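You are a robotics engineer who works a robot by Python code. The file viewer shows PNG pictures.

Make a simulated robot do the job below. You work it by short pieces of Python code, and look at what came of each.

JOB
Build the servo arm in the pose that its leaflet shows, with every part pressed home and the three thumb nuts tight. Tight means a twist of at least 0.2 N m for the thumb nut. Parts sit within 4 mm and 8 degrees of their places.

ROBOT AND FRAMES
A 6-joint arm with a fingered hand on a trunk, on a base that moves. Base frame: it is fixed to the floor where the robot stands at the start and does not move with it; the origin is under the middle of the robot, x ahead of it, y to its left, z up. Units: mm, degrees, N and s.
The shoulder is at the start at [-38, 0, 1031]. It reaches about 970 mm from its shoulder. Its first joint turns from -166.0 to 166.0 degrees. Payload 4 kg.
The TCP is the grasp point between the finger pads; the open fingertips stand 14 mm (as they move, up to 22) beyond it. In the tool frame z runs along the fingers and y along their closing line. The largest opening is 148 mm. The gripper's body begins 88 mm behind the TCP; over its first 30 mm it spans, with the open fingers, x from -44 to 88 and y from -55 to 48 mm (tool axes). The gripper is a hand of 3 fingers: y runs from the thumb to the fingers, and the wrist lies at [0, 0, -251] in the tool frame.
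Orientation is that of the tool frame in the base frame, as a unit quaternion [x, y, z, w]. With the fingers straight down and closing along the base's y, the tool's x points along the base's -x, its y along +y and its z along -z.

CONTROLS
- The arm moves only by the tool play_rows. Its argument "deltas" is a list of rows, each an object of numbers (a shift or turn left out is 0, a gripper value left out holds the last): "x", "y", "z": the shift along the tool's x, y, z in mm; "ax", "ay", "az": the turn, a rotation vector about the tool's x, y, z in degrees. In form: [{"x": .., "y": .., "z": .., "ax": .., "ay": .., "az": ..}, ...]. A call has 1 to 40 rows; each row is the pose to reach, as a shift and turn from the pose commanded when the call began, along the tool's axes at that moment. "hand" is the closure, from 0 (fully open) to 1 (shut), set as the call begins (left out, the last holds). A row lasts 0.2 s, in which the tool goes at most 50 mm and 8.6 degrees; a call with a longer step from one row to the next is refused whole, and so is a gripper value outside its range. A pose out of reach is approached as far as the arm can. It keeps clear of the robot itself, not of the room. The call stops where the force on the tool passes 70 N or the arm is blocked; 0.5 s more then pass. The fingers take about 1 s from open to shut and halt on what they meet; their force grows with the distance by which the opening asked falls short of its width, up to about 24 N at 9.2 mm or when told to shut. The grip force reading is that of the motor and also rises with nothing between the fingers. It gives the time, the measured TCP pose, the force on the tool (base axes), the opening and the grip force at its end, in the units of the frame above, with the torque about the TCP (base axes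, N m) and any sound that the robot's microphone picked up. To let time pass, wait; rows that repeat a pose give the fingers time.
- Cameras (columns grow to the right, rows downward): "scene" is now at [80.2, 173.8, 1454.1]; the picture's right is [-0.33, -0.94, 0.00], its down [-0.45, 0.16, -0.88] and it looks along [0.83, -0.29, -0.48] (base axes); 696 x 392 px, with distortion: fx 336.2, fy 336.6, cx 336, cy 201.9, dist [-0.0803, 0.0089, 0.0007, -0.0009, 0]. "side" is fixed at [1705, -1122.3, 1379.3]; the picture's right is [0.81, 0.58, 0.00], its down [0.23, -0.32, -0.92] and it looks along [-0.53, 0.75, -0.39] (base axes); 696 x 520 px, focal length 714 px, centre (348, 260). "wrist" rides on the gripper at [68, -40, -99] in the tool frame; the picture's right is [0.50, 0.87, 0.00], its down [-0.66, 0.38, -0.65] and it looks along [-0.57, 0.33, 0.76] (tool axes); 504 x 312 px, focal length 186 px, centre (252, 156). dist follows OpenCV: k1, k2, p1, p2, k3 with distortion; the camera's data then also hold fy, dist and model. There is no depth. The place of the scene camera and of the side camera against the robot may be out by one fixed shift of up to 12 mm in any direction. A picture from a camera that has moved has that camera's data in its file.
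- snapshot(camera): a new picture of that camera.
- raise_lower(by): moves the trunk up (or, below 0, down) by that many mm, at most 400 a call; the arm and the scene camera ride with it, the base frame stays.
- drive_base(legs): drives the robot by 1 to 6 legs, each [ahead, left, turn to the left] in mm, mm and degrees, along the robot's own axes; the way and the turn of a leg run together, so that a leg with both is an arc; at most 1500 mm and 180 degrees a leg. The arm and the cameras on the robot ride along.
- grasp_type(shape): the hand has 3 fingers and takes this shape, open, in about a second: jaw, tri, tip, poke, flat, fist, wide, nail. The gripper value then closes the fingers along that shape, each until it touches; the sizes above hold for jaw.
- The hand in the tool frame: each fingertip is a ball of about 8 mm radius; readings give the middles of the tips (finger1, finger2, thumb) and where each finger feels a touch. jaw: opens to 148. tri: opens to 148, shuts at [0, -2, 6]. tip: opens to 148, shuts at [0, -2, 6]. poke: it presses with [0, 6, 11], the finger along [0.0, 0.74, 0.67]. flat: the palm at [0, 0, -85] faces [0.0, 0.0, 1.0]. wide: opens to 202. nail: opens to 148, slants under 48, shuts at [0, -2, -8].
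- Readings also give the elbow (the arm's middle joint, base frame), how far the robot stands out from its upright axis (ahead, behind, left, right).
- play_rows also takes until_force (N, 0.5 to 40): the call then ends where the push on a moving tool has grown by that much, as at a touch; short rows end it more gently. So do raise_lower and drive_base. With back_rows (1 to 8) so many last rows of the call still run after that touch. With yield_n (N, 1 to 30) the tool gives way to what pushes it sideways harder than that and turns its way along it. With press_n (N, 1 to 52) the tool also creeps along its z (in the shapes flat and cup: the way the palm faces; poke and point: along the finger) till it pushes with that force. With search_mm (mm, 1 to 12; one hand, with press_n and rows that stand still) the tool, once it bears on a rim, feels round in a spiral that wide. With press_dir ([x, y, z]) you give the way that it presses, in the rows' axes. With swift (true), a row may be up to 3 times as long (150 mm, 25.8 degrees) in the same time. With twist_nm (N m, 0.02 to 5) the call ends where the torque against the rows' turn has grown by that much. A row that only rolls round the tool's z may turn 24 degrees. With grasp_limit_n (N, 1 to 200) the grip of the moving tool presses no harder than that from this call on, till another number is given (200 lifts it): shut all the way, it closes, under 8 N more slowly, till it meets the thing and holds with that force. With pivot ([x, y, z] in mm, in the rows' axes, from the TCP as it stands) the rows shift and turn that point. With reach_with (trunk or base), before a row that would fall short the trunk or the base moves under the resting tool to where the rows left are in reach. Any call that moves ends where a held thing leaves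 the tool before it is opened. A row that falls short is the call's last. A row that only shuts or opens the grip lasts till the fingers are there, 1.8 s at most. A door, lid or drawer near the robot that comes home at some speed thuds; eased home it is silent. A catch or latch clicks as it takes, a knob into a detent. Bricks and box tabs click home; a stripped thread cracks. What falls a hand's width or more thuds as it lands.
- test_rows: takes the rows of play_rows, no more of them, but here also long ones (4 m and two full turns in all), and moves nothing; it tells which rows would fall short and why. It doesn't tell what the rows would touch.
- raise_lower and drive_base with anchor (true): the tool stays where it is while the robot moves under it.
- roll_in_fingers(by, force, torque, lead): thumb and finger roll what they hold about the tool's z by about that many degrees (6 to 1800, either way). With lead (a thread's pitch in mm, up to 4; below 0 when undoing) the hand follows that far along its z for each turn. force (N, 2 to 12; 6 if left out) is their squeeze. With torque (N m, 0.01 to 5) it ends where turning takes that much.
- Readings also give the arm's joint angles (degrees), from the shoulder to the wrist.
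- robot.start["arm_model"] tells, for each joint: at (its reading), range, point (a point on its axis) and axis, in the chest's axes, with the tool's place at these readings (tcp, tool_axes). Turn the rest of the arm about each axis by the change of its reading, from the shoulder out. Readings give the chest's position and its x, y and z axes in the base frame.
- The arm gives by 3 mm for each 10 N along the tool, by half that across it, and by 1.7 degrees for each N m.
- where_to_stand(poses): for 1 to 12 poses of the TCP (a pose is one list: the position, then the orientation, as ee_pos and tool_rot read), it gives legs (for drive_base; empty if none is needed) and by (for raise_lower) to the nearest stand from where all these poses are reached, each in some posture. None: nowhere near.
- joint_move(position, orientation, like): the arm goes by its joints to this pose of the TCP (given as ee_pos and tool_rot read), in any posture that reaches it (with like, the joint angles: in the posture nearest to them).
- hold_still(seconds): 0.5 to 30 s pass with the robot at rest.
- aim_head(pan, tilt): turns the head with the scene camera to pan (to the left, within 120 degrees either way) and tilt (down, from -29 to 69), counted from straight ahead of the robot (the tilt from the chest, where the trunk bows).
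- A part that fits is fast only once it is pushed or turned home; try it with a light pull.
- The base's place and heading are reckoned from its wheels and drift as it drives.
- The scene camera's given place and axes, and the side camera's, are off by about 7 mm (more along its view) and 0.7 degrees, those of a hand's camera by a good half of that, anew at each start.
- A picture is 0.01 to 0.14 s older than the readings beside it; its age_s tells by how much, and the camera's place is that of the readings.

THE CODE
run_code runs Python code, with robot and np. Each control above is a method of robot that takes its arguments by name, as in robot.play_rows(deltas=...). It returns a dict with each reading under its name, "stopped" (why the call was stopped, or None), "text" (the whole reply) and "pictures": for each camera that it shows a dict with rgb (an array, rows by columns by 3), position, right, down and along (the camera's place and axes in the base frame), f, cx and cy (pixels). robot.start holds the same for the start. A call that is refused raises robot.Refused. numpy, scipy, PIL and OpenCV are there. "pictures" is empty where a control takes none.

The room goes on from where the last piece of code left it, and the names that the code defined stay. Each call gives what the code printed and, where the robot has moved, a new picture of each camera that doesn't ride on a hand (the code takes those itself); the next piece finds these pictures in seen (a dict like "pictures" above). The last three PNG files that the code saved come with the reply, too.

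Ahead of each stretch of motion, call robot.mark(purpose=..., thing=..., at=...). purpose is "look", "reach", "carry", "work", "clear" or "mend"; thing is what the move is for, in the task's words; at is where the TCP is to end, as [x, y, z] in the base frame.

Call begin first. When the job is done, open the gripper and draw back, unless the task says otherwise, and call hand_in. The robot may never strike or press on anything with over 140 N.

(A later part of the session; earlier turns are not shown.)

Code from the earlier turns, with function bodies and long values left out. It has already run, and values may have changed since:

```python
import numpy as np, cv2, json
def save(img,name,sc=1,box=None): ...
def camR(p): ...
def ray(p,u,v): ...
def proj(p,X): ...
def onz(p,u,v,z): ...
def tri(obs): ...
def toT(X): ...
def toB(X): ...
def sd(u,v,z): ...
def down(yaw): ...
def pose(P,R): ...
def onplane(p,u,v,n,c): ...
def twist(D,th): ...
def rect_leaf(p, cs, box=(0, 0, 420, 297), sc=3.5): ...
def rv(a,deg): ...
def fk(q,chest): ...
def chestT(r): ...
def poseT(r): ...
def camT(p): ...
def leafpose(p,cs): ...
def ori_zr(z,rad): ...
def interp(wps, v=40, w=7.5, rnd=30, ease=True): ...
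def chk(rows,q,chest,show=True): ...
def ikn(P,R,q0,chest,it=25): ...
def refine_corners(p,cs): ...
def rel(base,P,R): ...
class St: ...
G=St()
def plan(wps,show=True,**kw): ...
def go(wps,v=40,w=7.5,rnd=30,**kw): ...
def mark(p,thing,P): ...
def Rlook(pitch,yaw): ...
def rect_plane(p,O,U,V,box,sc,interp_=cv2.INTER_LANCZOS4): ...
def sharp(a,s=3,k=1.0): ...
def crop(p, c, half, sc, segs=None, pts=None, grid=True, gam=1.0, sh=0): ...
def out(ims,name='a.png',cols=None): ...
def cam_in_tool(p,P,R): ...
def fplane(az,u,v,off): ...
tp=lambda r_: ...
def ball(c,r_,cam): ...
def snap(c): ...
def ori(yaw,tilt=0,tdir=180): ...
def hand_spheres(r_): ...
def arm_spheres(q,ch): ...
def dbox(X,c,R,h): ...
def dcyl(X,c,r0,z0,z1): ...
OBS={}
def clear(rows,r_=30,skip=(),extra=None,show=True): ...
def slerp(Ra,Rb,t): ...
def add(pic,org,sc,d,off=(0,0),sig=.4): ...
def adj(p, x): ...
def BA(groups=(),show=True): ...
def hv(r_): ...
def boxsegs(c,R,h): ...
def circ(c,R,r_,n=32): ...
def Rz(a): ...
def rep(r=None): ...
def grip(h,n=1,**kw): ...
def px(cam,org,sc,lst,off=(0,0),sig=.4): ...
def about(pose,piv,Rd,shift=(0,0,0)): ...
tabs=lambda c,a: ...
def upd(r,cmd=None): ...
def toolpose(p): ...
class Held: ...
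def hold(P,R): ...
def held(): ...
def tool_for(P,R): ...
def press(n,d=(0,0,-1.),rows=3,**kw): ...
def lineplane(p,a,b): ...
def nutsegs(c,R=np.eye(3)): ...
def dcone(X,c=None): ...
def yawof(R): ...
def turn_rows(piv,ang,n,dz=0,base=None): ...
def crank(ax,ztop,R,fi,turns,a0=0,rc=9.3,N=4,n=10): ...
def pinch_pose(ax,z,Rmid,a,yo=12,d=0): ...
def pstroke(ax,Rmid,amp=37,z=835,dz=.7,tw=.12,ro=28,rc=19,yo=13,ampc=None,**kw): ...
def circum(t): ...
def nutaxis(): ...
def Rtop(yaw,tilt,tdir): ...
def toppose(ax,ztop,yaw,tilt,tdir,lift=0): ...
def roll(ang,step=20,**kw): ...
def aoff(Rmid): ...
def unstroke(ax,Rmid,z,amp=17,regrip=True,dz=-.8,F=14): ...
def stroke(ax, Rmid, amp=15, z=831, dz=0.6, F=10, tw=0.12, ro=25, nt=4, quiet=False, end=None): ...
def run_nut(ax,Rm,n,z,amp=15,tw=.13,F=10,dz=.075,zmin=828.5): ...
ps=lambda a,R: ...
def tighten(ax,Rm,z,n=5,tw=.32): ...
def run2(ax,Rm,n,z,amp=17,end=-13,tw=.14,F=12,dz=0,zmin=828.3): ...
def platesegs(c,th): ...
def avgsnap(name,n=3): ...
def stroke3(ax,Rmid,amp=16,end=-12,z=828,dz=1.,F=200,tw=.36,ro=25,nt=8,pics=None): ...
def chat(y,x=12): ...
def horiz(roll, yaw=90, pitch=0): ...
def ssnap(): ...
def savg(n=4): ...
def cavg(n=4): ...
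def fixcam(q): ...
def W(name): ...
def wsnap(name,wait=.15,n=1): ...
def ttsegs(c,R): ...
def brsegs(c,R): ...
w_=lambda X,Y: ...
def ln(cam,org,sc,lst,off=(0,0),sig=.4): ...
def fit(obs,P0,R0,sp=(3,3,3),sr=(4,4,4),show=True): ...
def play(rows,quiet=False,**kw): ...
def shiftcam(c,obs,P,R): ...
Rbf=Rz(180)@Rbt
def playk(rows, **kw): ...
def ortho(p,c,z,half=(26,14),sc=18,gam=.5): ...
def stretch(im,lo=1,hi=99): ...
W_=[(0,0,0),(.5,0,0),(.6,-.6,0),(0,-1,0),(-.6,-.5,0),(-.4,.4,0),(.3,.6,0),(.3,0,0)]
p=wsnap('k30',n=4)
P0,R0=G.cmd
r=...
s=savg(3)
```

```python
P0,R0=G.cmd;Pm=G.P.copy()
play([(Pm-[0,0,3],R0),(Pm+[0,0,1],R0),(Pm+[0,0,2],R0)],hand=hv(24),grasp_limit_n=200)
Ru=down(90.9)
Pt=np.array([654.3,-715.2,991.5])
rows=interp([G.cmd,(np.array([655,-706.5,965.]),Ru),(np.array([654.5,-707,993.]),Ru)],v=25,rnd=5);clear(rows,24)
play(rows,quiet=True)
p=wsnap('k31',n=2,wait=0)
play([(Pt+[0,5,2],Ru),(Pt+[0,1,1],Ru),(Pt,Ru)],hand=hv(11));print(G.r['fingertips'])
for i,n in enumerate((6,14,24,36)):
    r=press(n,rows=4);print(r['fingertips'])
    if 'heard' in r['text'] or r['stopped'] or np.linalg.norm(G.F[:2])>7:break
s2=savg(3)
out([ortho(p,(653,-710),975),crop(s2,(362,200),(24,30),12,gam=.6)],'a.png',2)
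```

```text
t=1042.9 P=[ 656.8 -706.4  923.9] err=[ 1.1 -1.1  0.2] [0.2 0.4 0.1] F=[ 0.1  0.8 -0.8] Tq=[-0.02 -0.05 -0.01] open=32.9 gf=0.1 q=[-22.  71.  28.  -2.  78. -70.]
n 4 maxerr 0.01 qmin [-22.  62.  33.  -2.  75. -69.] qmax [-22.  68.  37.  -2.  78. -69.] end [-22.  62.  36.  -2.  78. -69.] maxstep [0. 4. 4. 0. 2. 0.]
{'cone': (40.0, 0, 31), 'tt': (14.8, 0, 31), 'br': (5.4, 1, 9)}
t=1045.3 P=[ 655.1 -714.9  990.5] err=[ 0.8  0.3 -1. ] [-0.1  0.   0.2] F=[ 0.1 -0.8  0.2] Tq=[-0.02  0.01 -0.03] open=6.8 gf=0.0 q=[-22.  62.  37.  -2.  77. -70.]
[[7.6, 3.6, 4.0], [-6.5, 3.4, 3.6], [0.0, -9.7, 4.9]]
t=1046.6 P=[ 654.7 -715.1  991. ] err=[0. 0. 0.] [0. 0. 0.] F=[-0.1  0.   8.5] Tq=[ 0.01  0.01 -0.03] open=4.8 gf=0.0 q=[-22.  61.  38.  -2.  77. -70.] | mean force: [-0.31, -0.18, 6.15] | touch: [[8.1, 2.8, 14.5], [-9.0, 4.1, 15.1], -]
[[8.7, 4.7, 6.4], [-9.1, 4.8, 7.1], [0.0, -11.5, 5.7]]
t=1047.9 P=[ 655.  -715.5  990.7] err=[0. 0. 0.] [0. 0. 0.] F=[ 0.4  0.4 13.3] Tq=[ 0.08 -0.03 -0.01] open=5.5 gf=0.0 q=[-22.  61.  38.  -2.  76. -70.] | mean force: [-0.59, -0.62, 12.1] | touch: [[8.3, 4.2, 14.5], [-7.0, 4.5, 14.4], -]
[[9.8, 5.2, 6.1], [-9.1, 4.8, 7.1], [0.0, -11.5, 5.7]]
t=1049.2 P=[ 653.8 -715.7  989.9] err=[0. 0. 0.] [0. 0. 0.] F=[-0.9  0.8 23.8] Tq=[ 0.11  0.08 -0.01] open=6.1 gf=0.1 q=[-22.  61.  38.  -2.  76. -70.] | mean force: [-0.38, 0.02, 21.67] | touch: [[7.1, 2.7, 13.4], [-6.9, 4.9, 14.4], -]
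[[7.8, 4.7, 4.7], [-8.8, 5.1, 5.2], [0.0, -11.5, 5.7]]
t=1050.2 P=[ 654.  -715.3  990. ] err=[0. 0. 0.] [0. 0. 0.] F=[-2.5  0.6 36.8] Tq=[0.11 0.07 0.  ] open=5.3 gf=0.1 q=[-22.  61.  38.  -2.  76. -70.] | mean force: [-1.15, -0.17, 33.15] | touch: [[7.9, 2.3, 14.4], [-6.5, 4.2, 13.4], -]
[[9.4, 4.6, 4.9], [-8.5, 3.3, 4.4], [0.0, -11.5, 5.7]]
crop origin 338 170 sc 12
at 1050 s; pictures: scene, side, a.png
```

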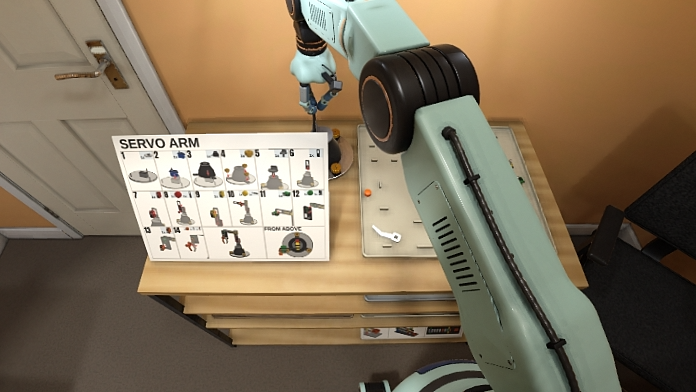

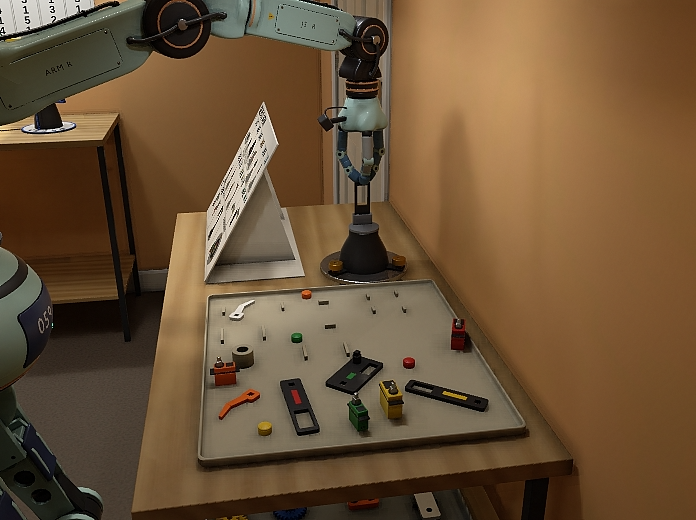

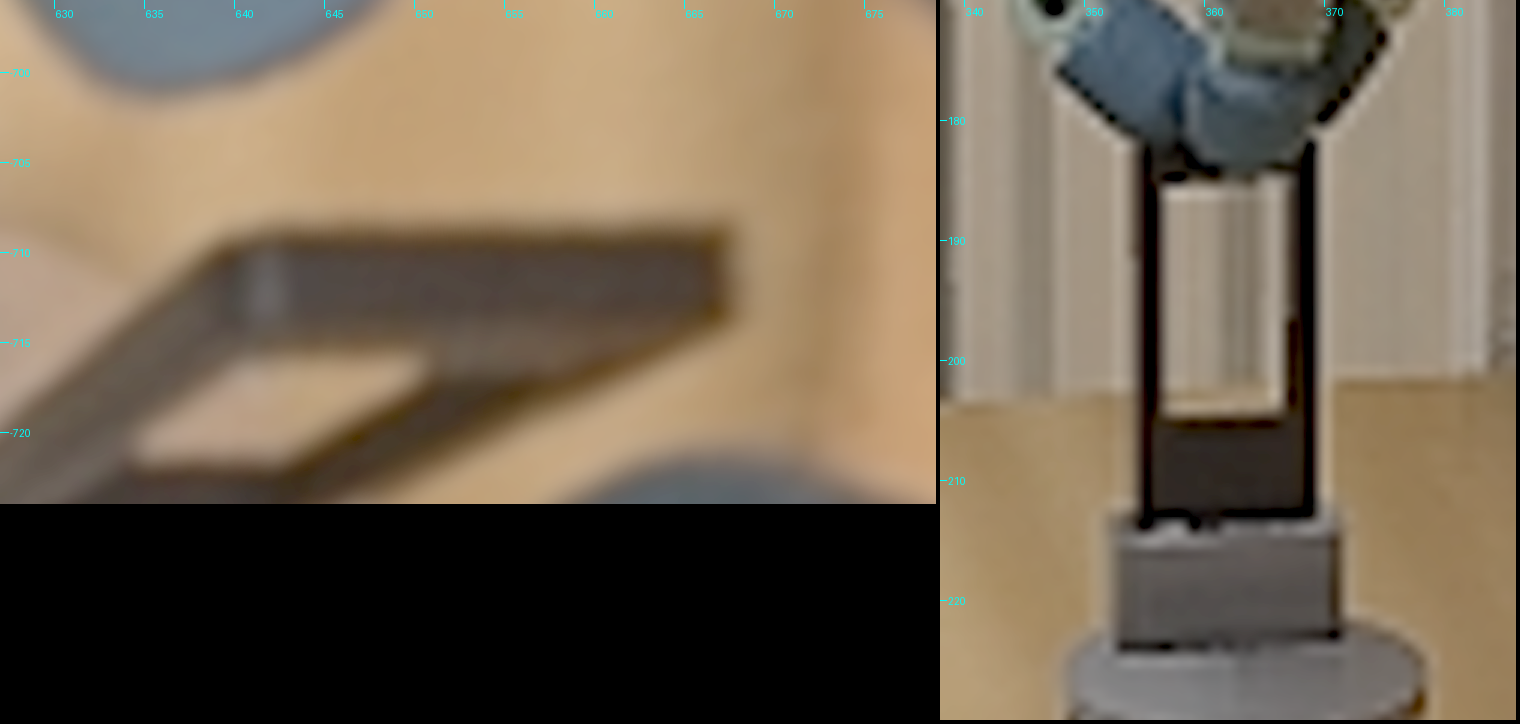

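```python
P0,R0=G.cmd;Pm=G.P.copy()
play([(Pm-[0,0,8],R0),(Pm+[0,0,1],R0),(Pm+[0,0,4],R0)],quiet=True)
Pg=np.array([654.3,-707.2,977.0])
play([(Pm+[0,3,4],Ru),(Pg+[0,-1.5,14],Ru),(Pg+[0,-.5,6],Ru),(Pg,Ru)],hand=hv(22))
r=grip(1,n=1,grasp_limit_n=8);G.cmd=(G.P.copy(),G.R.copy())
s1=savg(2)
P0,R0=G.cmd
r=play([(P0+[0,0,1.2*k],R0) for k in range(1,5)],until_force=5);print(r['fingertips'])
s2=savg(2)
out([crop(s1,(362,200),(24,30),12,gam=.6),crop(s2,(362,200),(24,30),12,gam=.6)],'a.png',2)
```

```text
t=1052.6 P=[ 653.9 -705.9  974.6] err=[-0.4  1.3 -2.4] [-0.6  0.5 -0.4] F=[ 0.1 -0.3  0.7] Tq=[-0.04  0.01 -0.03] open=27.3 gf=0.1 q=[-22.  65.  34.  -2.  78. -68.]
t=1053.9 P=[ 654.2 -705.9  976. ] err=[ 0.3 -0.   1.4] [ 0.1  0.1 -0. ] F=[0.4 0.4 0.4] Tq=[-0.02  0.02  0.  ] open=5.8 gf=8.1 q=[-22.  64.  34.  -2.  78. -68.] | mean force: [0.12, 0.05, 0.24] | touch: [[7.7, 0.1, 5.9], [-7.7, 0.3, 4.7], [-0.3, -5.9, 5.8]]
  tips [[8.1, 5.8, 6.3], [-8.1, 6.0, 5.5], [-0.3, -12.0, 6.1]]
t=1054.9 P=[ 653.7 -705.8  979.9] err=[-0.5  0.1 -0.9] [0. 0. 0.] F=[ 0.7  0.1 -0.3] Tq=[-0.02 -0.01 -0.04] open=5.7 gf=8.0 q=[-22.  64.  34.  -2.  78. -68.] | touch: [[4.6, 0.8, 5.2], [-5.0, 0.4, 5.2], [0.8, -6.8, 5.6]]
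[[6.8, 6.3, 3.6], [-7.0, 6.2, 4.0], [0.0, -10.7, 5.8]]
crop origin 338 170 sc 12
crop origin 338 170 sc 12
at 1055 s; pictures: scene, side, a.png
```

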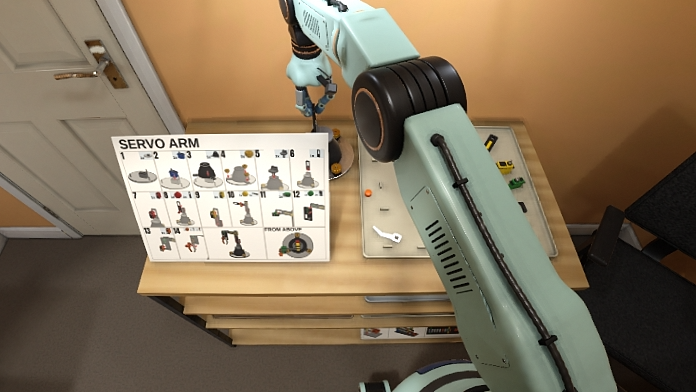

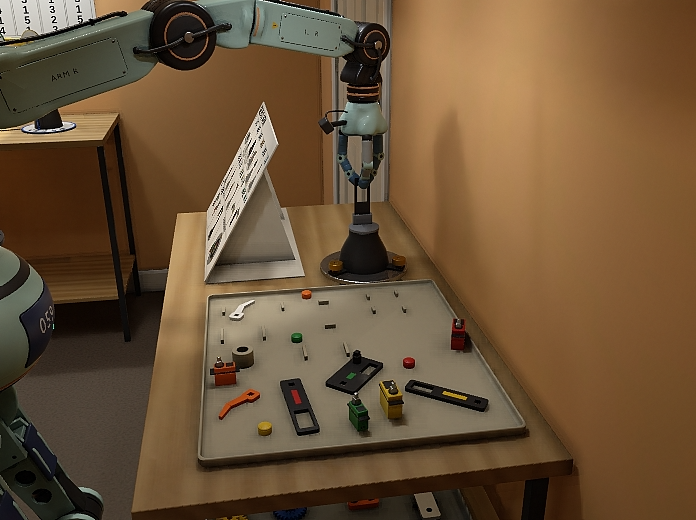

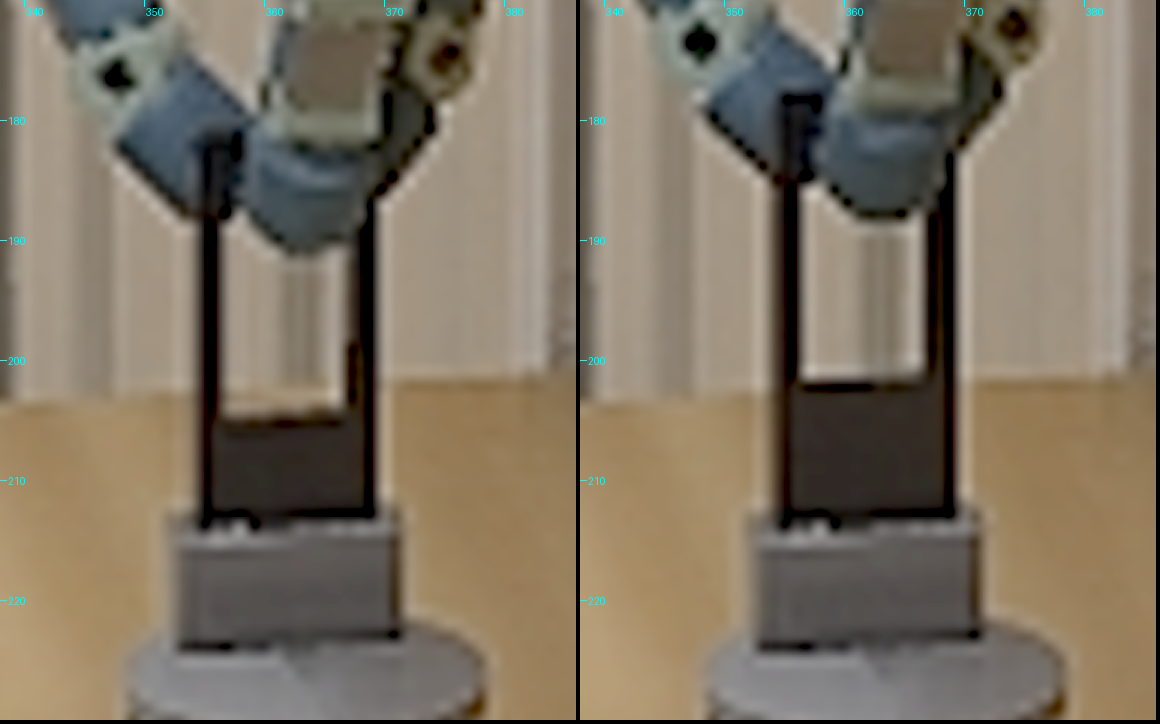

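```python
mark('mend','bracket',[652.2,-713.3,976])
P0,R0=G.cmd
Pb=np.array([654.2,-709.0,979.5]);hold(Pb,Rz(1.3)@Rbf)
angs=np.cumsum([6,12,16,18,19,19,19,19,18,16,12,6.]);P1=P0+[0,0,24]
playk([(P0+[0,0,5],R0),(P0+[0,0,13],R0),(P0+[0,0,21],R0),(P1,R0)]+[(P1,Rz(-a_)@R0) for a_ in angs]+[(P1+[0,-3,0],Rz(-180)@R0),(P1+[0,-5.5,-2],Rz(-180)@R0)]);print(G.r['fingertips'])
p=wsnap('k32',n=4);s=savg(3);Ph,Rh=held()
out([ortho(p,(653,-710),910),ortho(p,(653,-710),916),ortho(p,(653,-710),1000),crop(s,(362,195),(24,30),12,gam=.6),crop(cavg(3),(316,115),(14,22),16,gam=.6)],'a.png',2)
```

```text
t=1058.9 P=[ 654.5 -710.5 1003. ] err=[0.5 0.8 0.7] [-0.4  0.3  0.1] F=[0.3 0.4 0.8] Tq=[-0.   -0.01  0.01] open=4.9 gf=7.5 q=[-22.  61.  36.  -2.  78. 111.] | touch: [[6.7, 0.4, 4.4], [-6.1, -0.2, 4.4], [-0.3, -7.4, 6.3]]
[[7.3, 5.1, 4.4], [-6.8, 5.7, 5.0], [0.1, -12.2, 5.9]]
crop origin 338 165 sc 12
crop origin 302 93 sc 16
at 1059 s; pictures: scene, side, a.png
```

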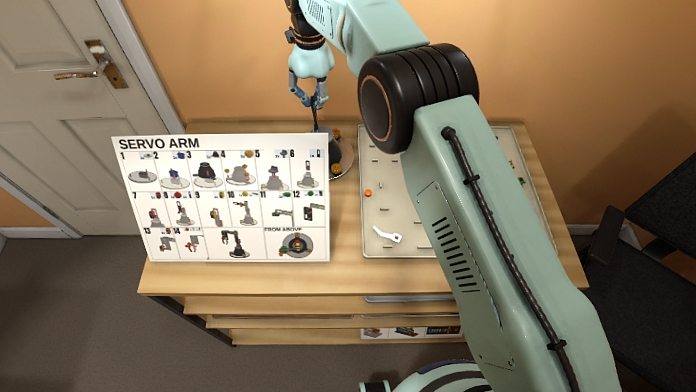

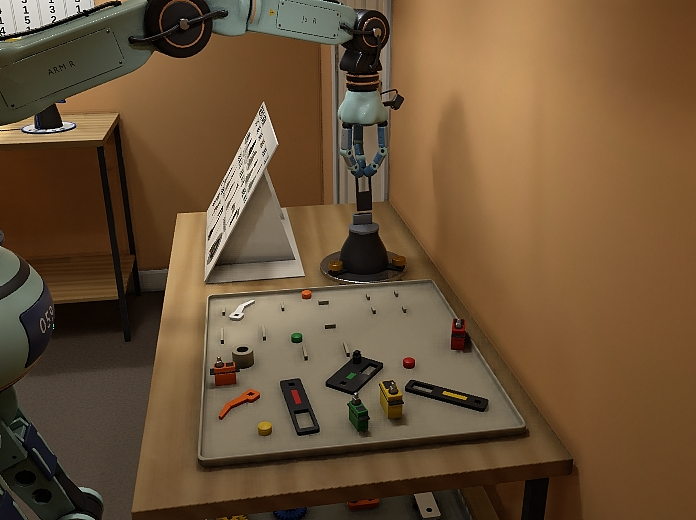

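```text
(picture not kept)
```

```python
dR=rv([1,0,0],5.3)@rv([0,1,0],1.7);top=np.array([653.8,-707.2,1002])
tgt=about(G.cmd,top,dR,(-1.2,-2.1,-4.5));mid=about(G.cmd,top,slerp(np.eye(3),dR,.6),(-.7,-1.2,-1.5))
playk([mid,tgt]);print(G.r['fingertips'])
p=wsnap('k33',n=4);s=savg(3)
out([ortho(p,(653,-710),910),ortho(p,(653,-710),997),crop(s,(362,195),(24,30),12,gam=.6),crop(cavg(3),(316,115),(14,22),16,gam=.6)],'a.png',2)
```

```text
t=1059.5 P=[ 653.3 -715.1  997.3] err=[ 0.5 -1.6 -0.2] [-0.6  0.2  0.1] F=[-0.2  0.9 -0.5] Tq=[-0.   -0.04  0.  ] open=4.9 gf=8.0 q=[-20.  60.  39.   4.  76. 107.] | touch: [[6.7, -0.6, 5.5], [-6.1, 0.8, 4.9], [-0.4, -7.2, 6.2]]
[[7.3, 5.1, 4.4], [-6.8, 5.7, 5.0], [0.1, -12.2, 5.9]]
crop origin 338 165 sc 12
crop origin 302 93 sc 16
at 1060 s; pictures: scene, side, a.png
```

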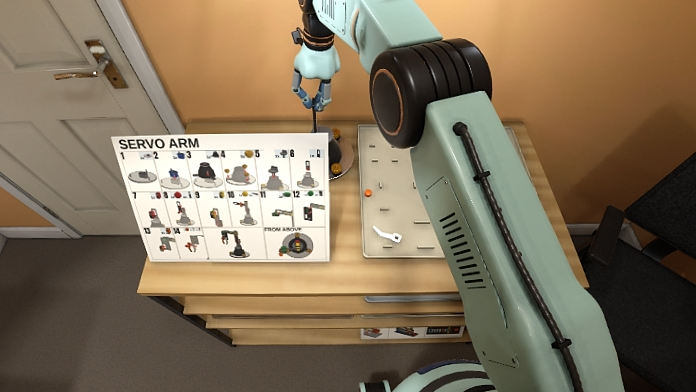

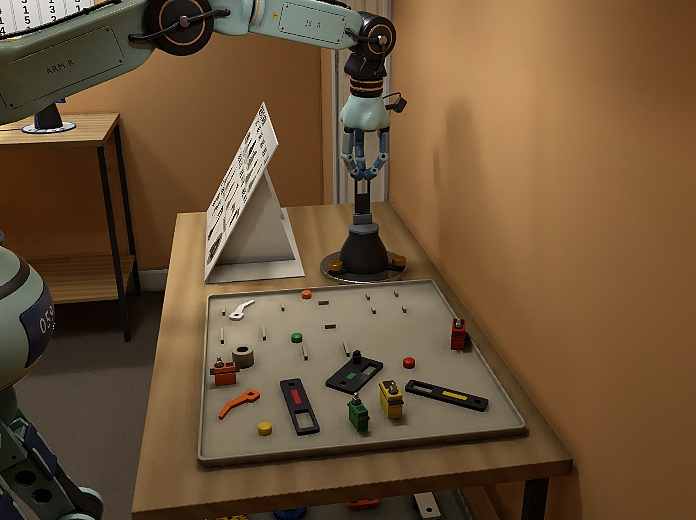

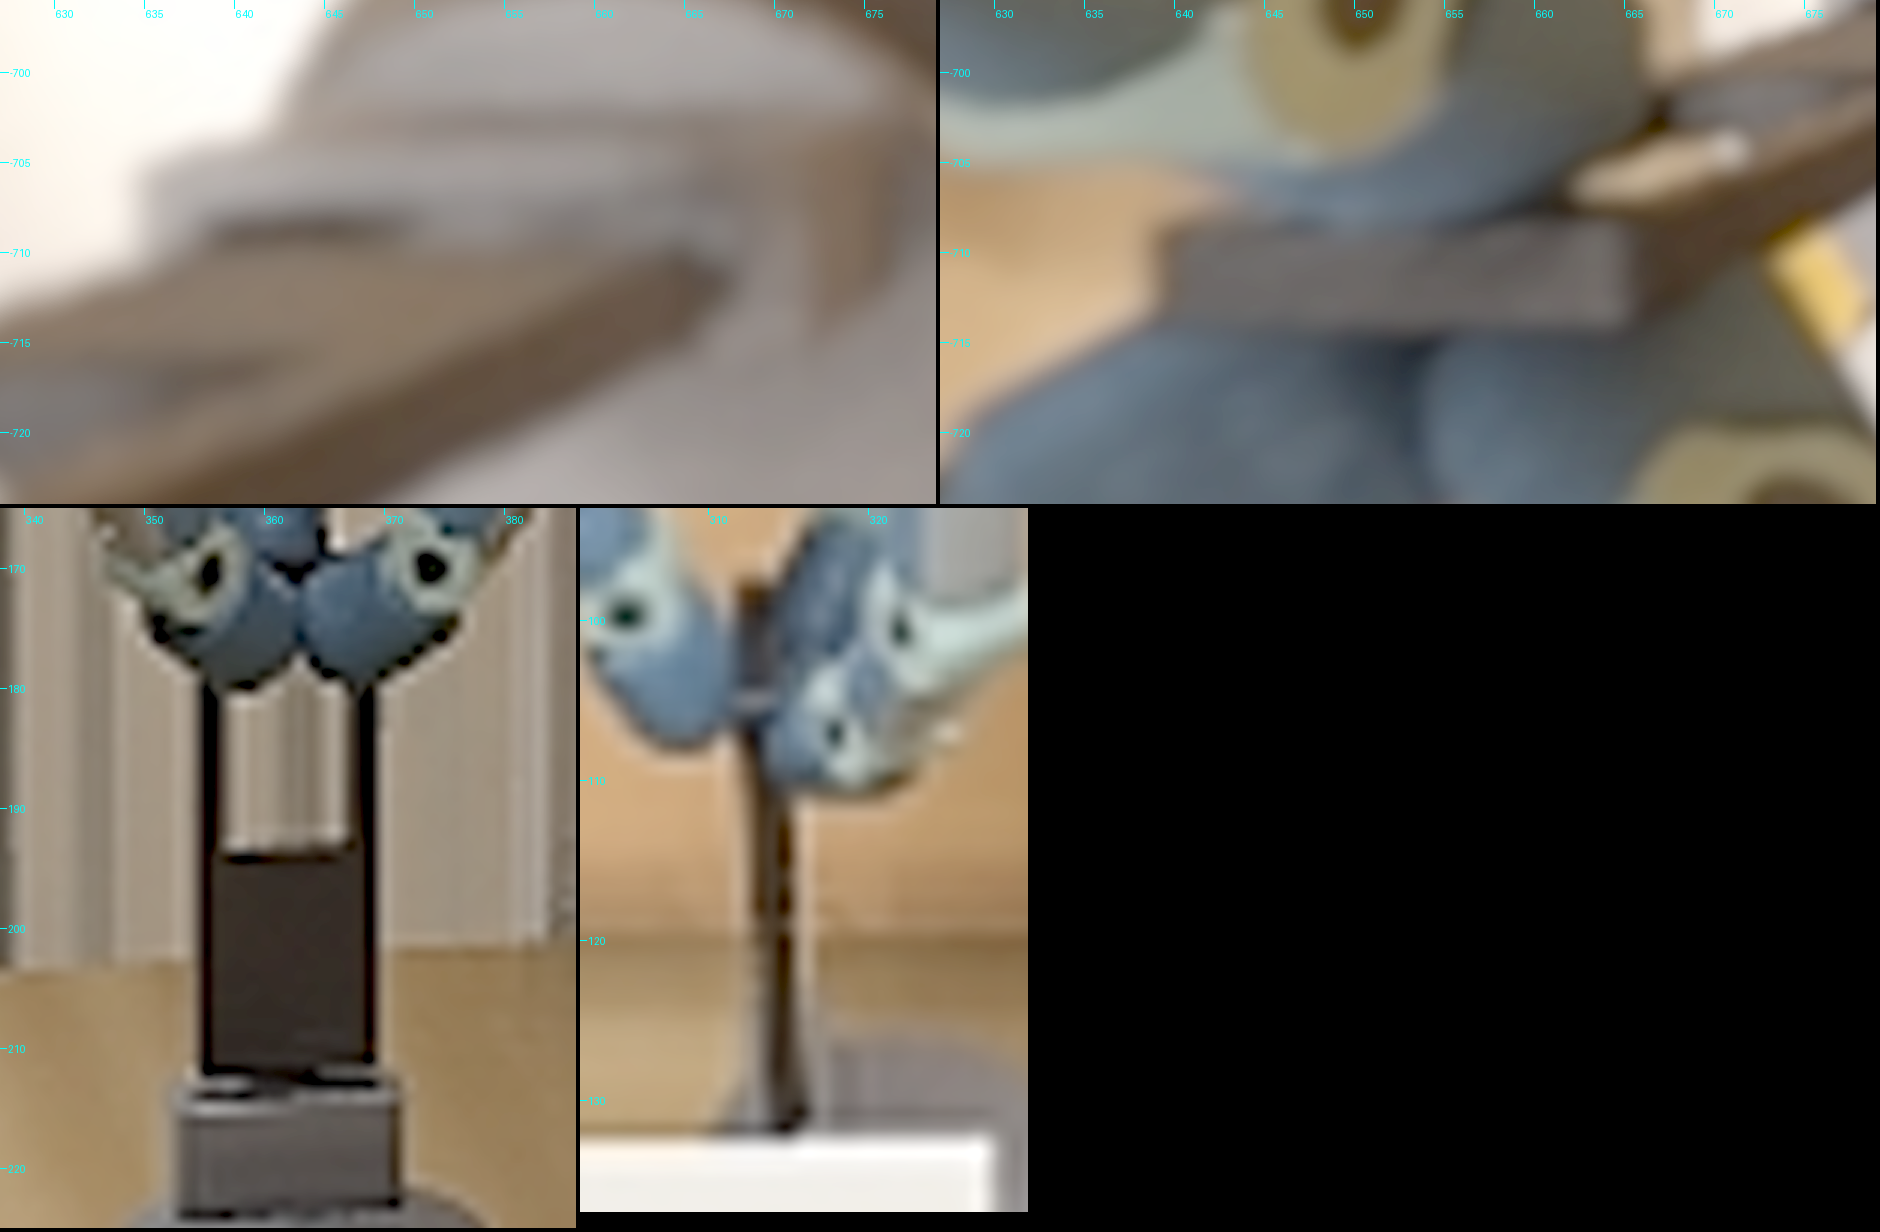

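```python
P0,R0=G.cmd;P0=P0+[0,.3,0]
r=play([(P0-[0,0,2*k],R0) for k in range(1,15)],until_force=3);print(r['fingertips'])
p=wsnap('k34',n=4);s=savg(3)
out([ortho(p,(653,-710),910),crop(s,(362,195),(24,30),12,gam=.6),crop(cavg(3),(316,115),(14,22),16,gam=.6)],'a.png',3)
```

```text
t=1062.9 P=[ 654.1 -713.7  974.5] err=[0. 0. 0.] [0. 0. 0.] F=[-0.7 -0.3  2.1] Tq=[ 0.04 -0.    0.02] open=4.8 gf=8.7 q=[-20.  61.  40.   4.  74. 107.] | touch: [[4.0, 2.1, 5.0], [-3.5, 1.5, 4.5], [0.2, -5.4, 6.6]] | stopped in row 14: the force on the tool changed by as much as was asked; the commanded pose now lies on the row's line, as far along as the tool got
[[6.3, 6.5, 5.0], [-5.6, 6.0, 5.1], [0.2, -11.6, 6.6]]
crop origin 338 165 sc 12
crop origin 302 93 sc 16
at 1063 s; pictures: scene, side, a.png
```

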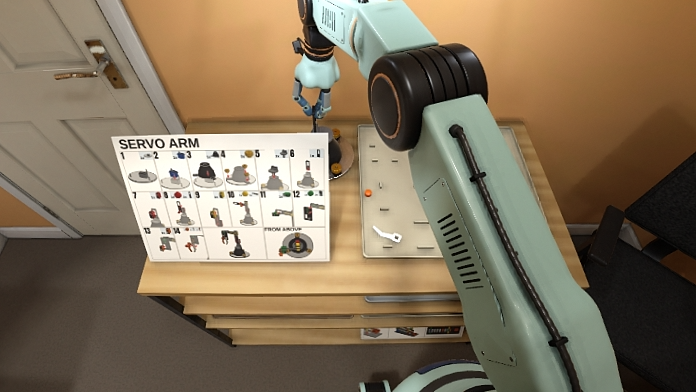

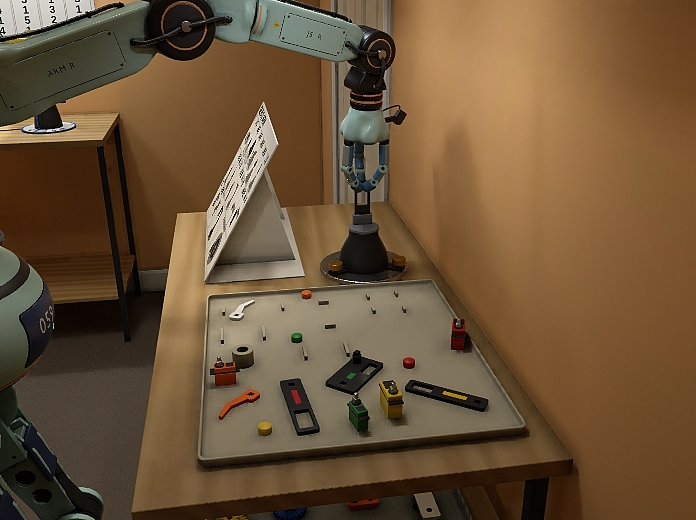

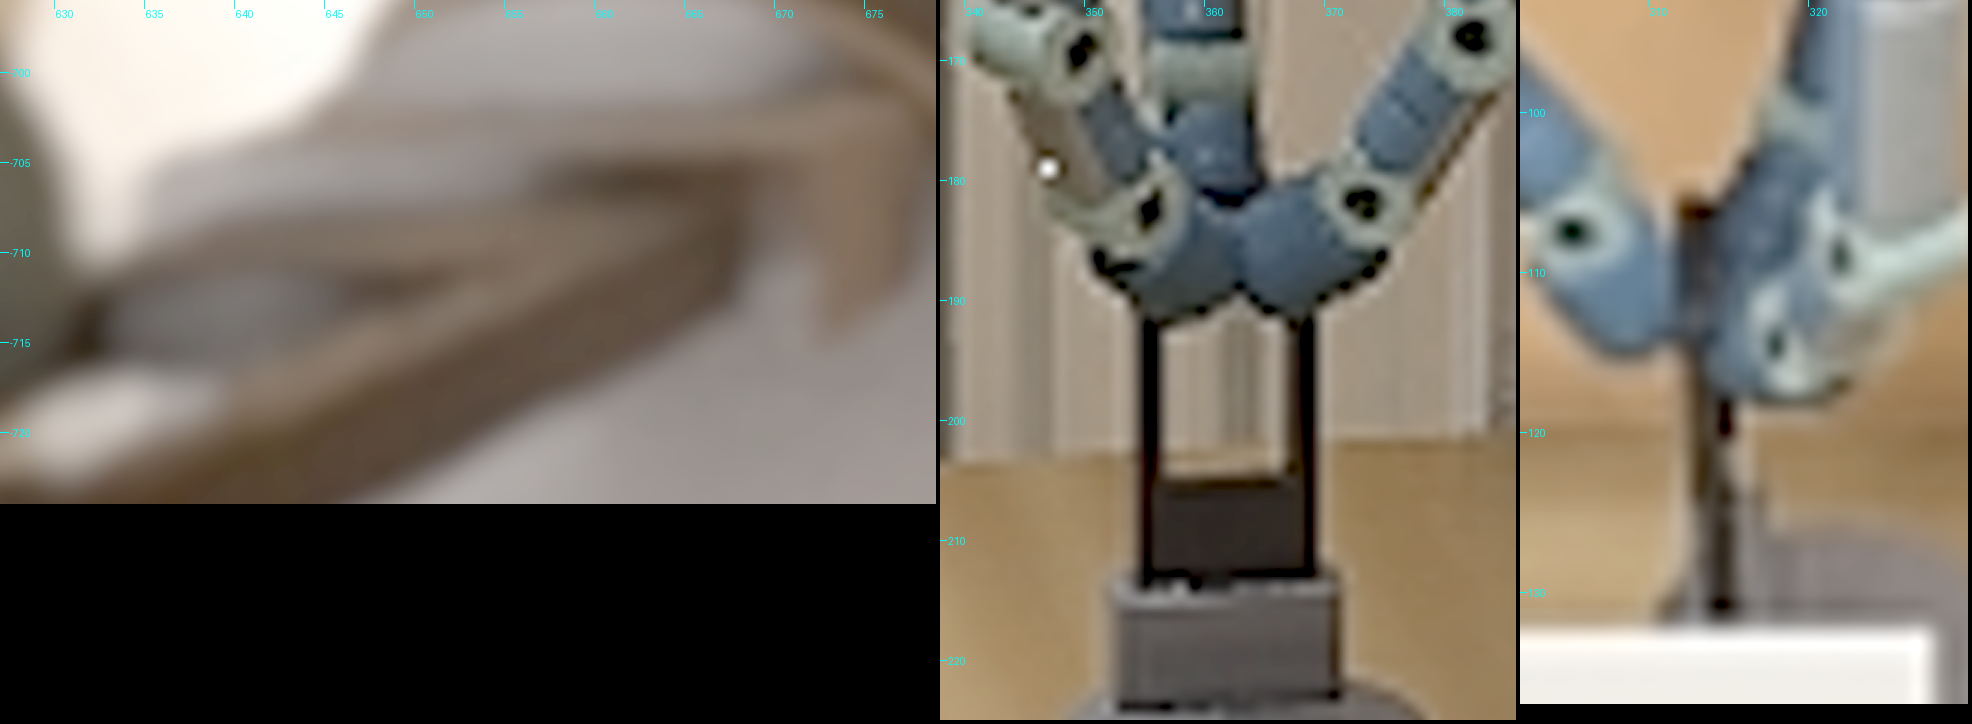

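```python
s=savg(6)
out([crop(s,(458,334),(22,24),16,gam=.6),crop(s,(375,408),(36,32),14,gam=.6)],'a.png',2)
out([crop(s,(350,385),(150,60),6.5,gam=.6)],'b.png',2)
out([crop(W('b1'),(252,140),(80,70),6,gam=.6),crop(W('b2'),(252,140),(80,70),6,gam=.6)],'c.png',2)
```

```text
crop origin 436 310 sc 16
crop origin 339 376 sc 14
crop origin 200 325 sc 6.5
crop origin 172 70 sc 6
crop origin 172 70 sc 6
at 1063 s; pictures: a.png, b.png, c.png
```

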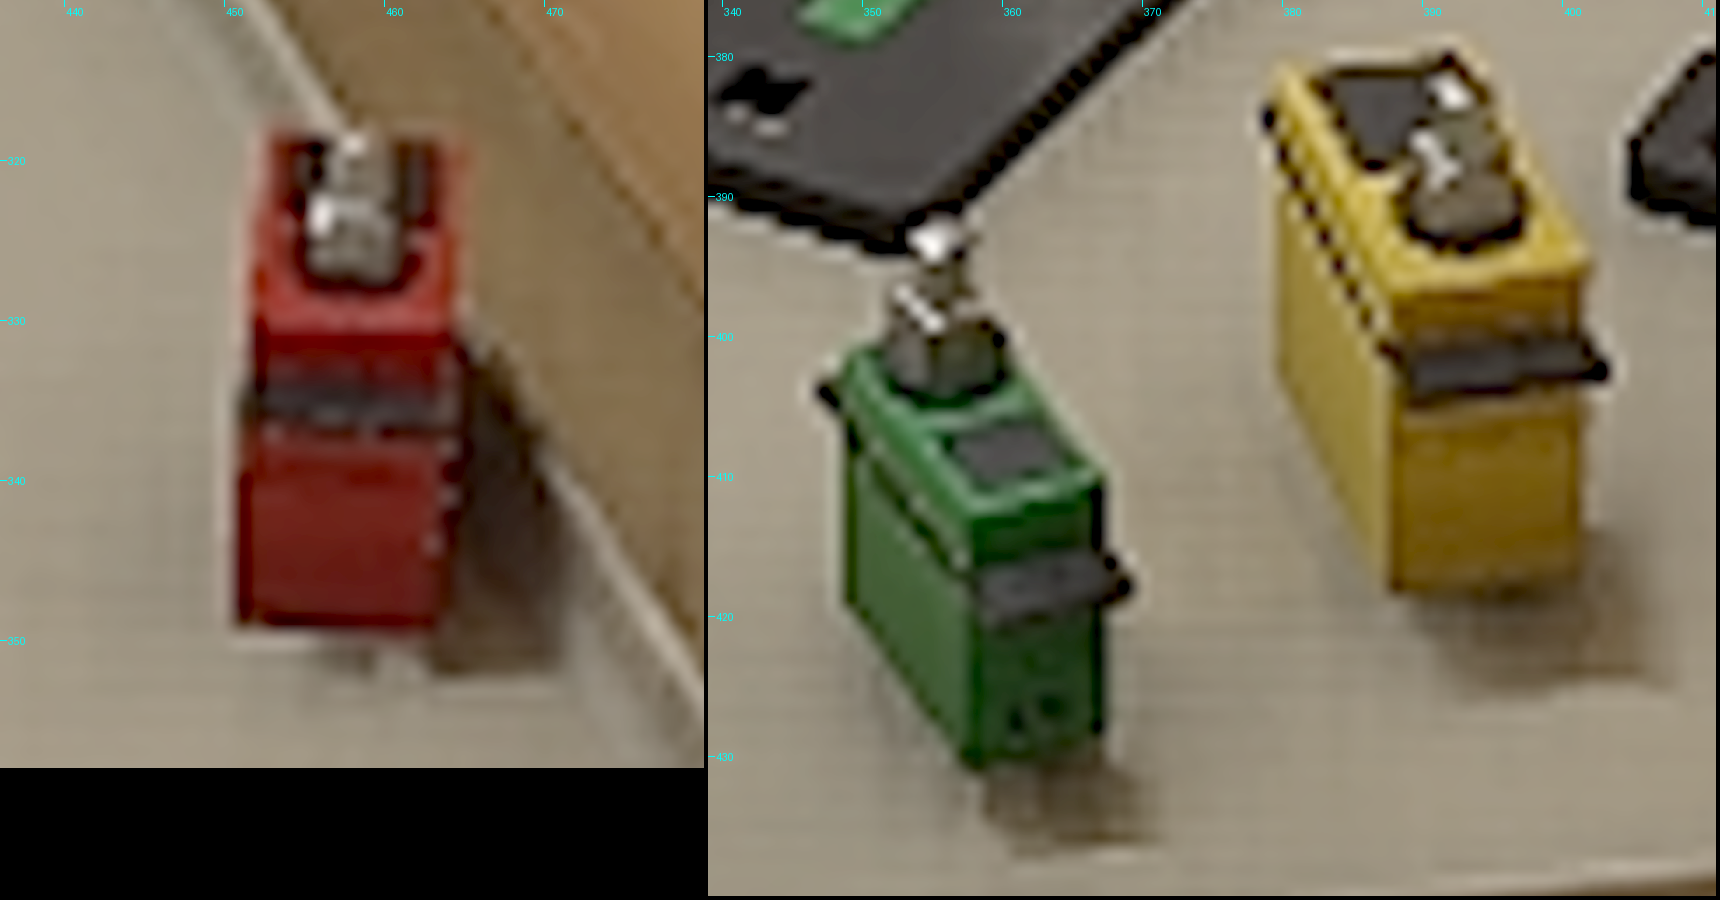

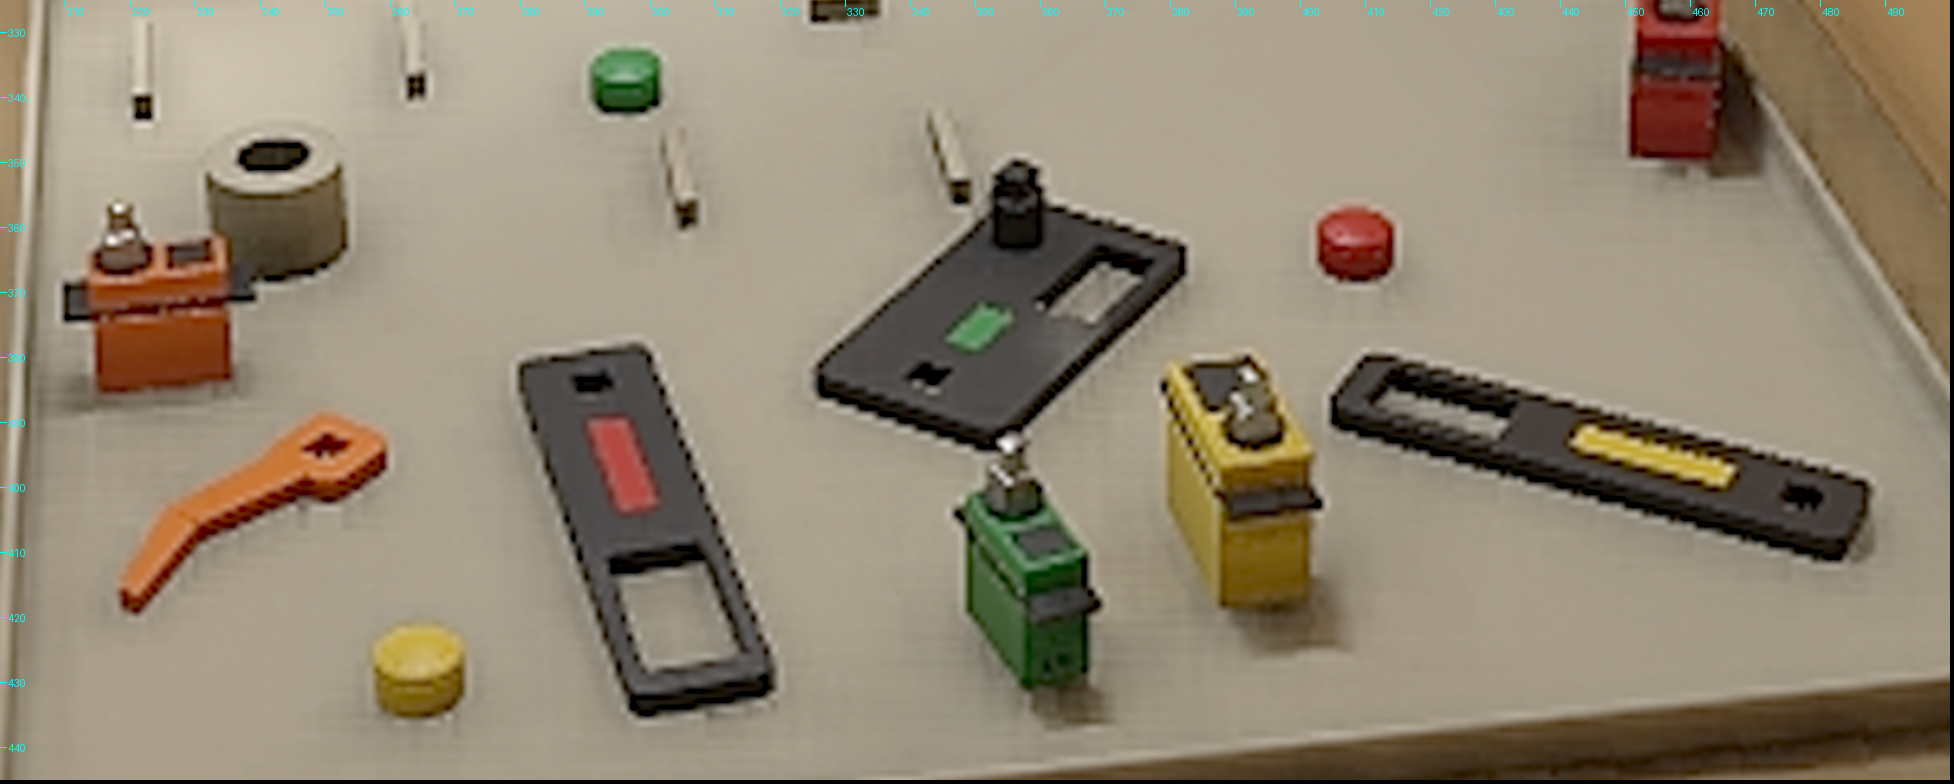

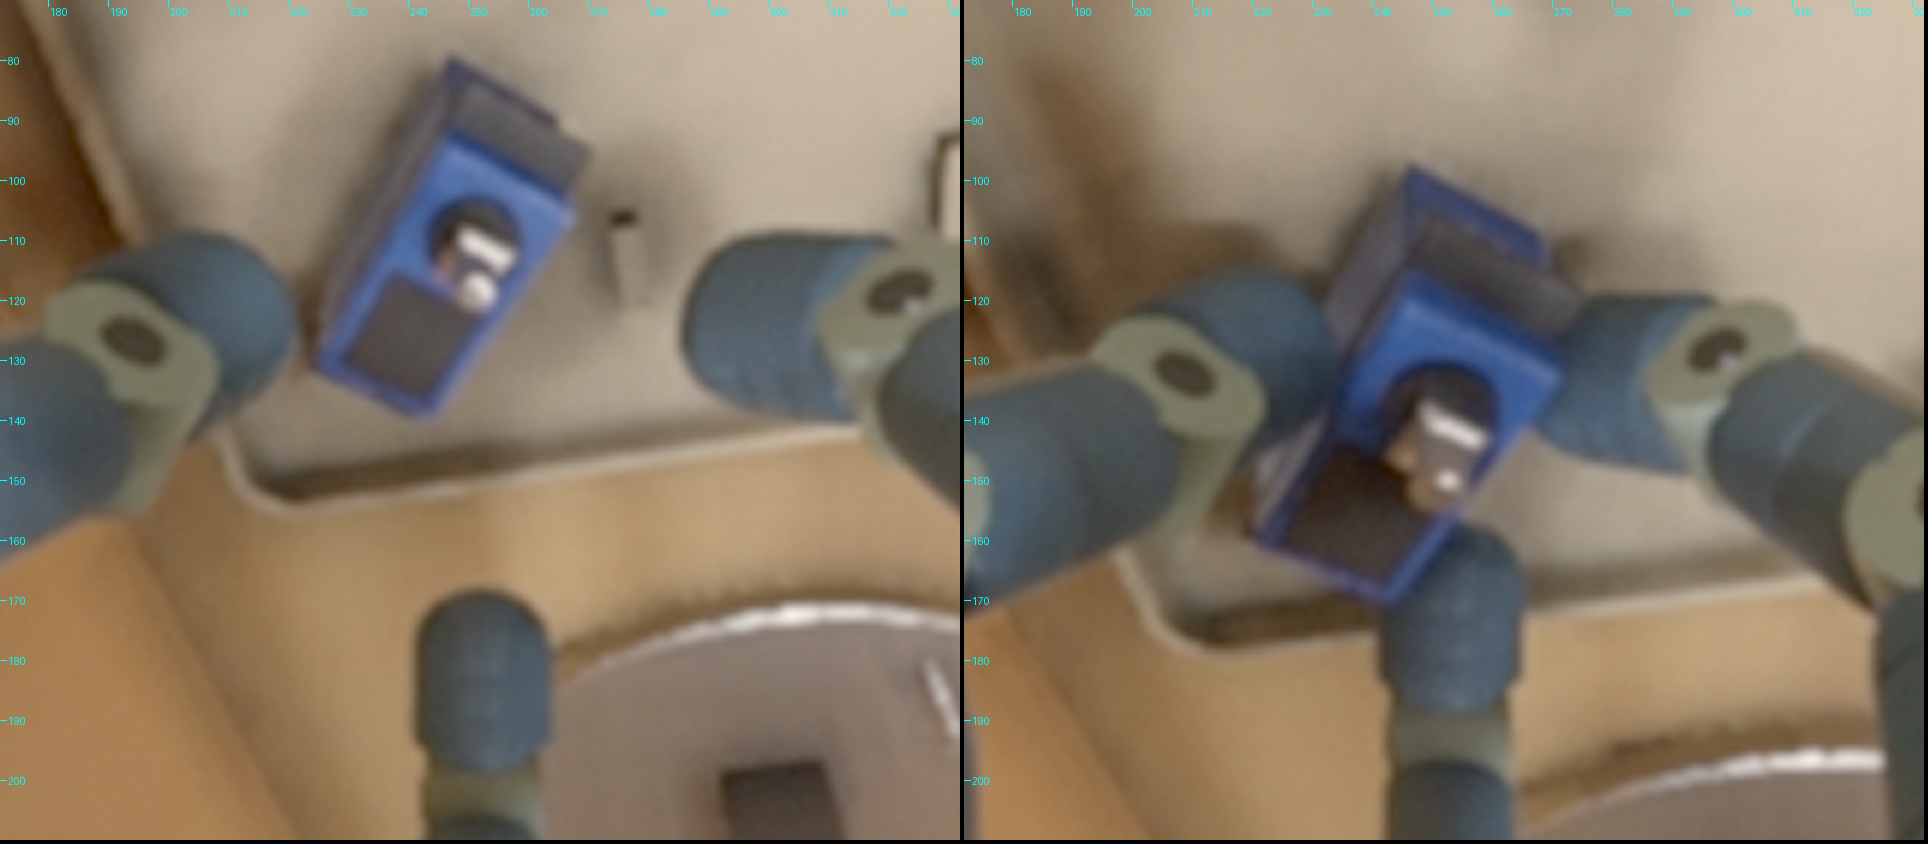

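```python
f1,f2=onz(s,450.9,349.3,804.8),onz(s,463.2,349.4,804.8);print(f1,f2,np.linalg.norm(f1-f2))
d=f2-f1;ya=np.degrees(np.arctan2(d[1],d[0]));print(ya)
cs=(f1+f2)/2+Rz(ya)@[0,20,0];print(cs)
mark('clear','bracket',[654,-720,1010])
P0,R0=G.cmd
playk([(P0+[0,0,.5],R0),(P0+[0,0,3],R0),(P0+[0,0,12],R0)],hand=hv(26),grasp_limit_n=200,quiet=True)
OBS['br']=lambda X:dbox(X,np.array([653,-710,933]),np.eye(3),np.array([14,3,42.5]))
Rg=ori(ya,8,172)
mark('reach','red servo',[cs[0],cs[1],840])
wps=[(P0+[0,-5,32],R0),(np.array([690,-860,985.]),slerp(R0,Rg,.5)),(np.array([cs[0]-5,cs[1],895.]),Rg)]
rows,e=plan(wps,v=45);clear(rows,32)
play(rows,hand=hv(32))
p=wsnap('s0',n=3)
def svsegs(c,R,L=40,Wd=20,H=34,ez=8,el=7,so=10):
    # c: middle of the top face; x toward the shaft's end, z along the shaft
    return boxsegs(c-R[:,2]*H/2,R,[L/2,Wd/2,H/2])+boxsegs(c-R[:,2]*ez,R,[L/2+el,Wd/2,1.2])[:1]+[circ(c+R@[so,0,5],R,5.5),circ(c+R@[so,0,17],R,2.5)]
cs=np.array([cs[0],cs[1],838.8]);Rs=Rz(ya-90)
out([crop(p,cs,(45,45),10,gam=.6,segs=svsegs(cs,Rs)),crop(s,(458,334),(22,24),16,gam=.6,segs=svsegs(cs,Rs))],'a.png',2)
```

```text
[  721.67 -1077.33   804.8 ] [  740.41 -1081.23   804.8 ] 19.14187245504309
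-11.741011627346275
[  735.11 -1059.7    804.8 ]
n 12 maxerr 0.02 qmin [-19.  58.  39.  -1.  60.   4.] qmax [  7.  68.  47.   4.  76. 106.] end [ 7. 68. 39.  1. 60.  4.] maxstep [ 3.  3.  3.  1.  3. 11.]
n 12 maxerr 0.02 qmin [-19.  58.  39.  -1.  60.   4.] qmax [  7.  68.  47.   4.  76. 106.] end [ 7. 68. 39.  1. 60.  4.] maxstep [ 3.  3.  3.  1.  3. 11.]
{'wall': (31.7, 11, 3), 'br': (15.1, 1, 31)}
t=1067.6 P=[  729.7 -1060.    893.2] err=[-0.4 -0.3 -1.8] [0.4 0.3 0.1] F=[-0.4  0.5  0.5] Tq=[-0.02 -0.01 -0.01] open=48.1 gf=0.0 q=[ 7. 69. 39.  1. 60.  4.]
crop origin 206 67 sc 10
crop origin 436 310 sc 16
at 1068 s; pictures: scene, side, a.png
```

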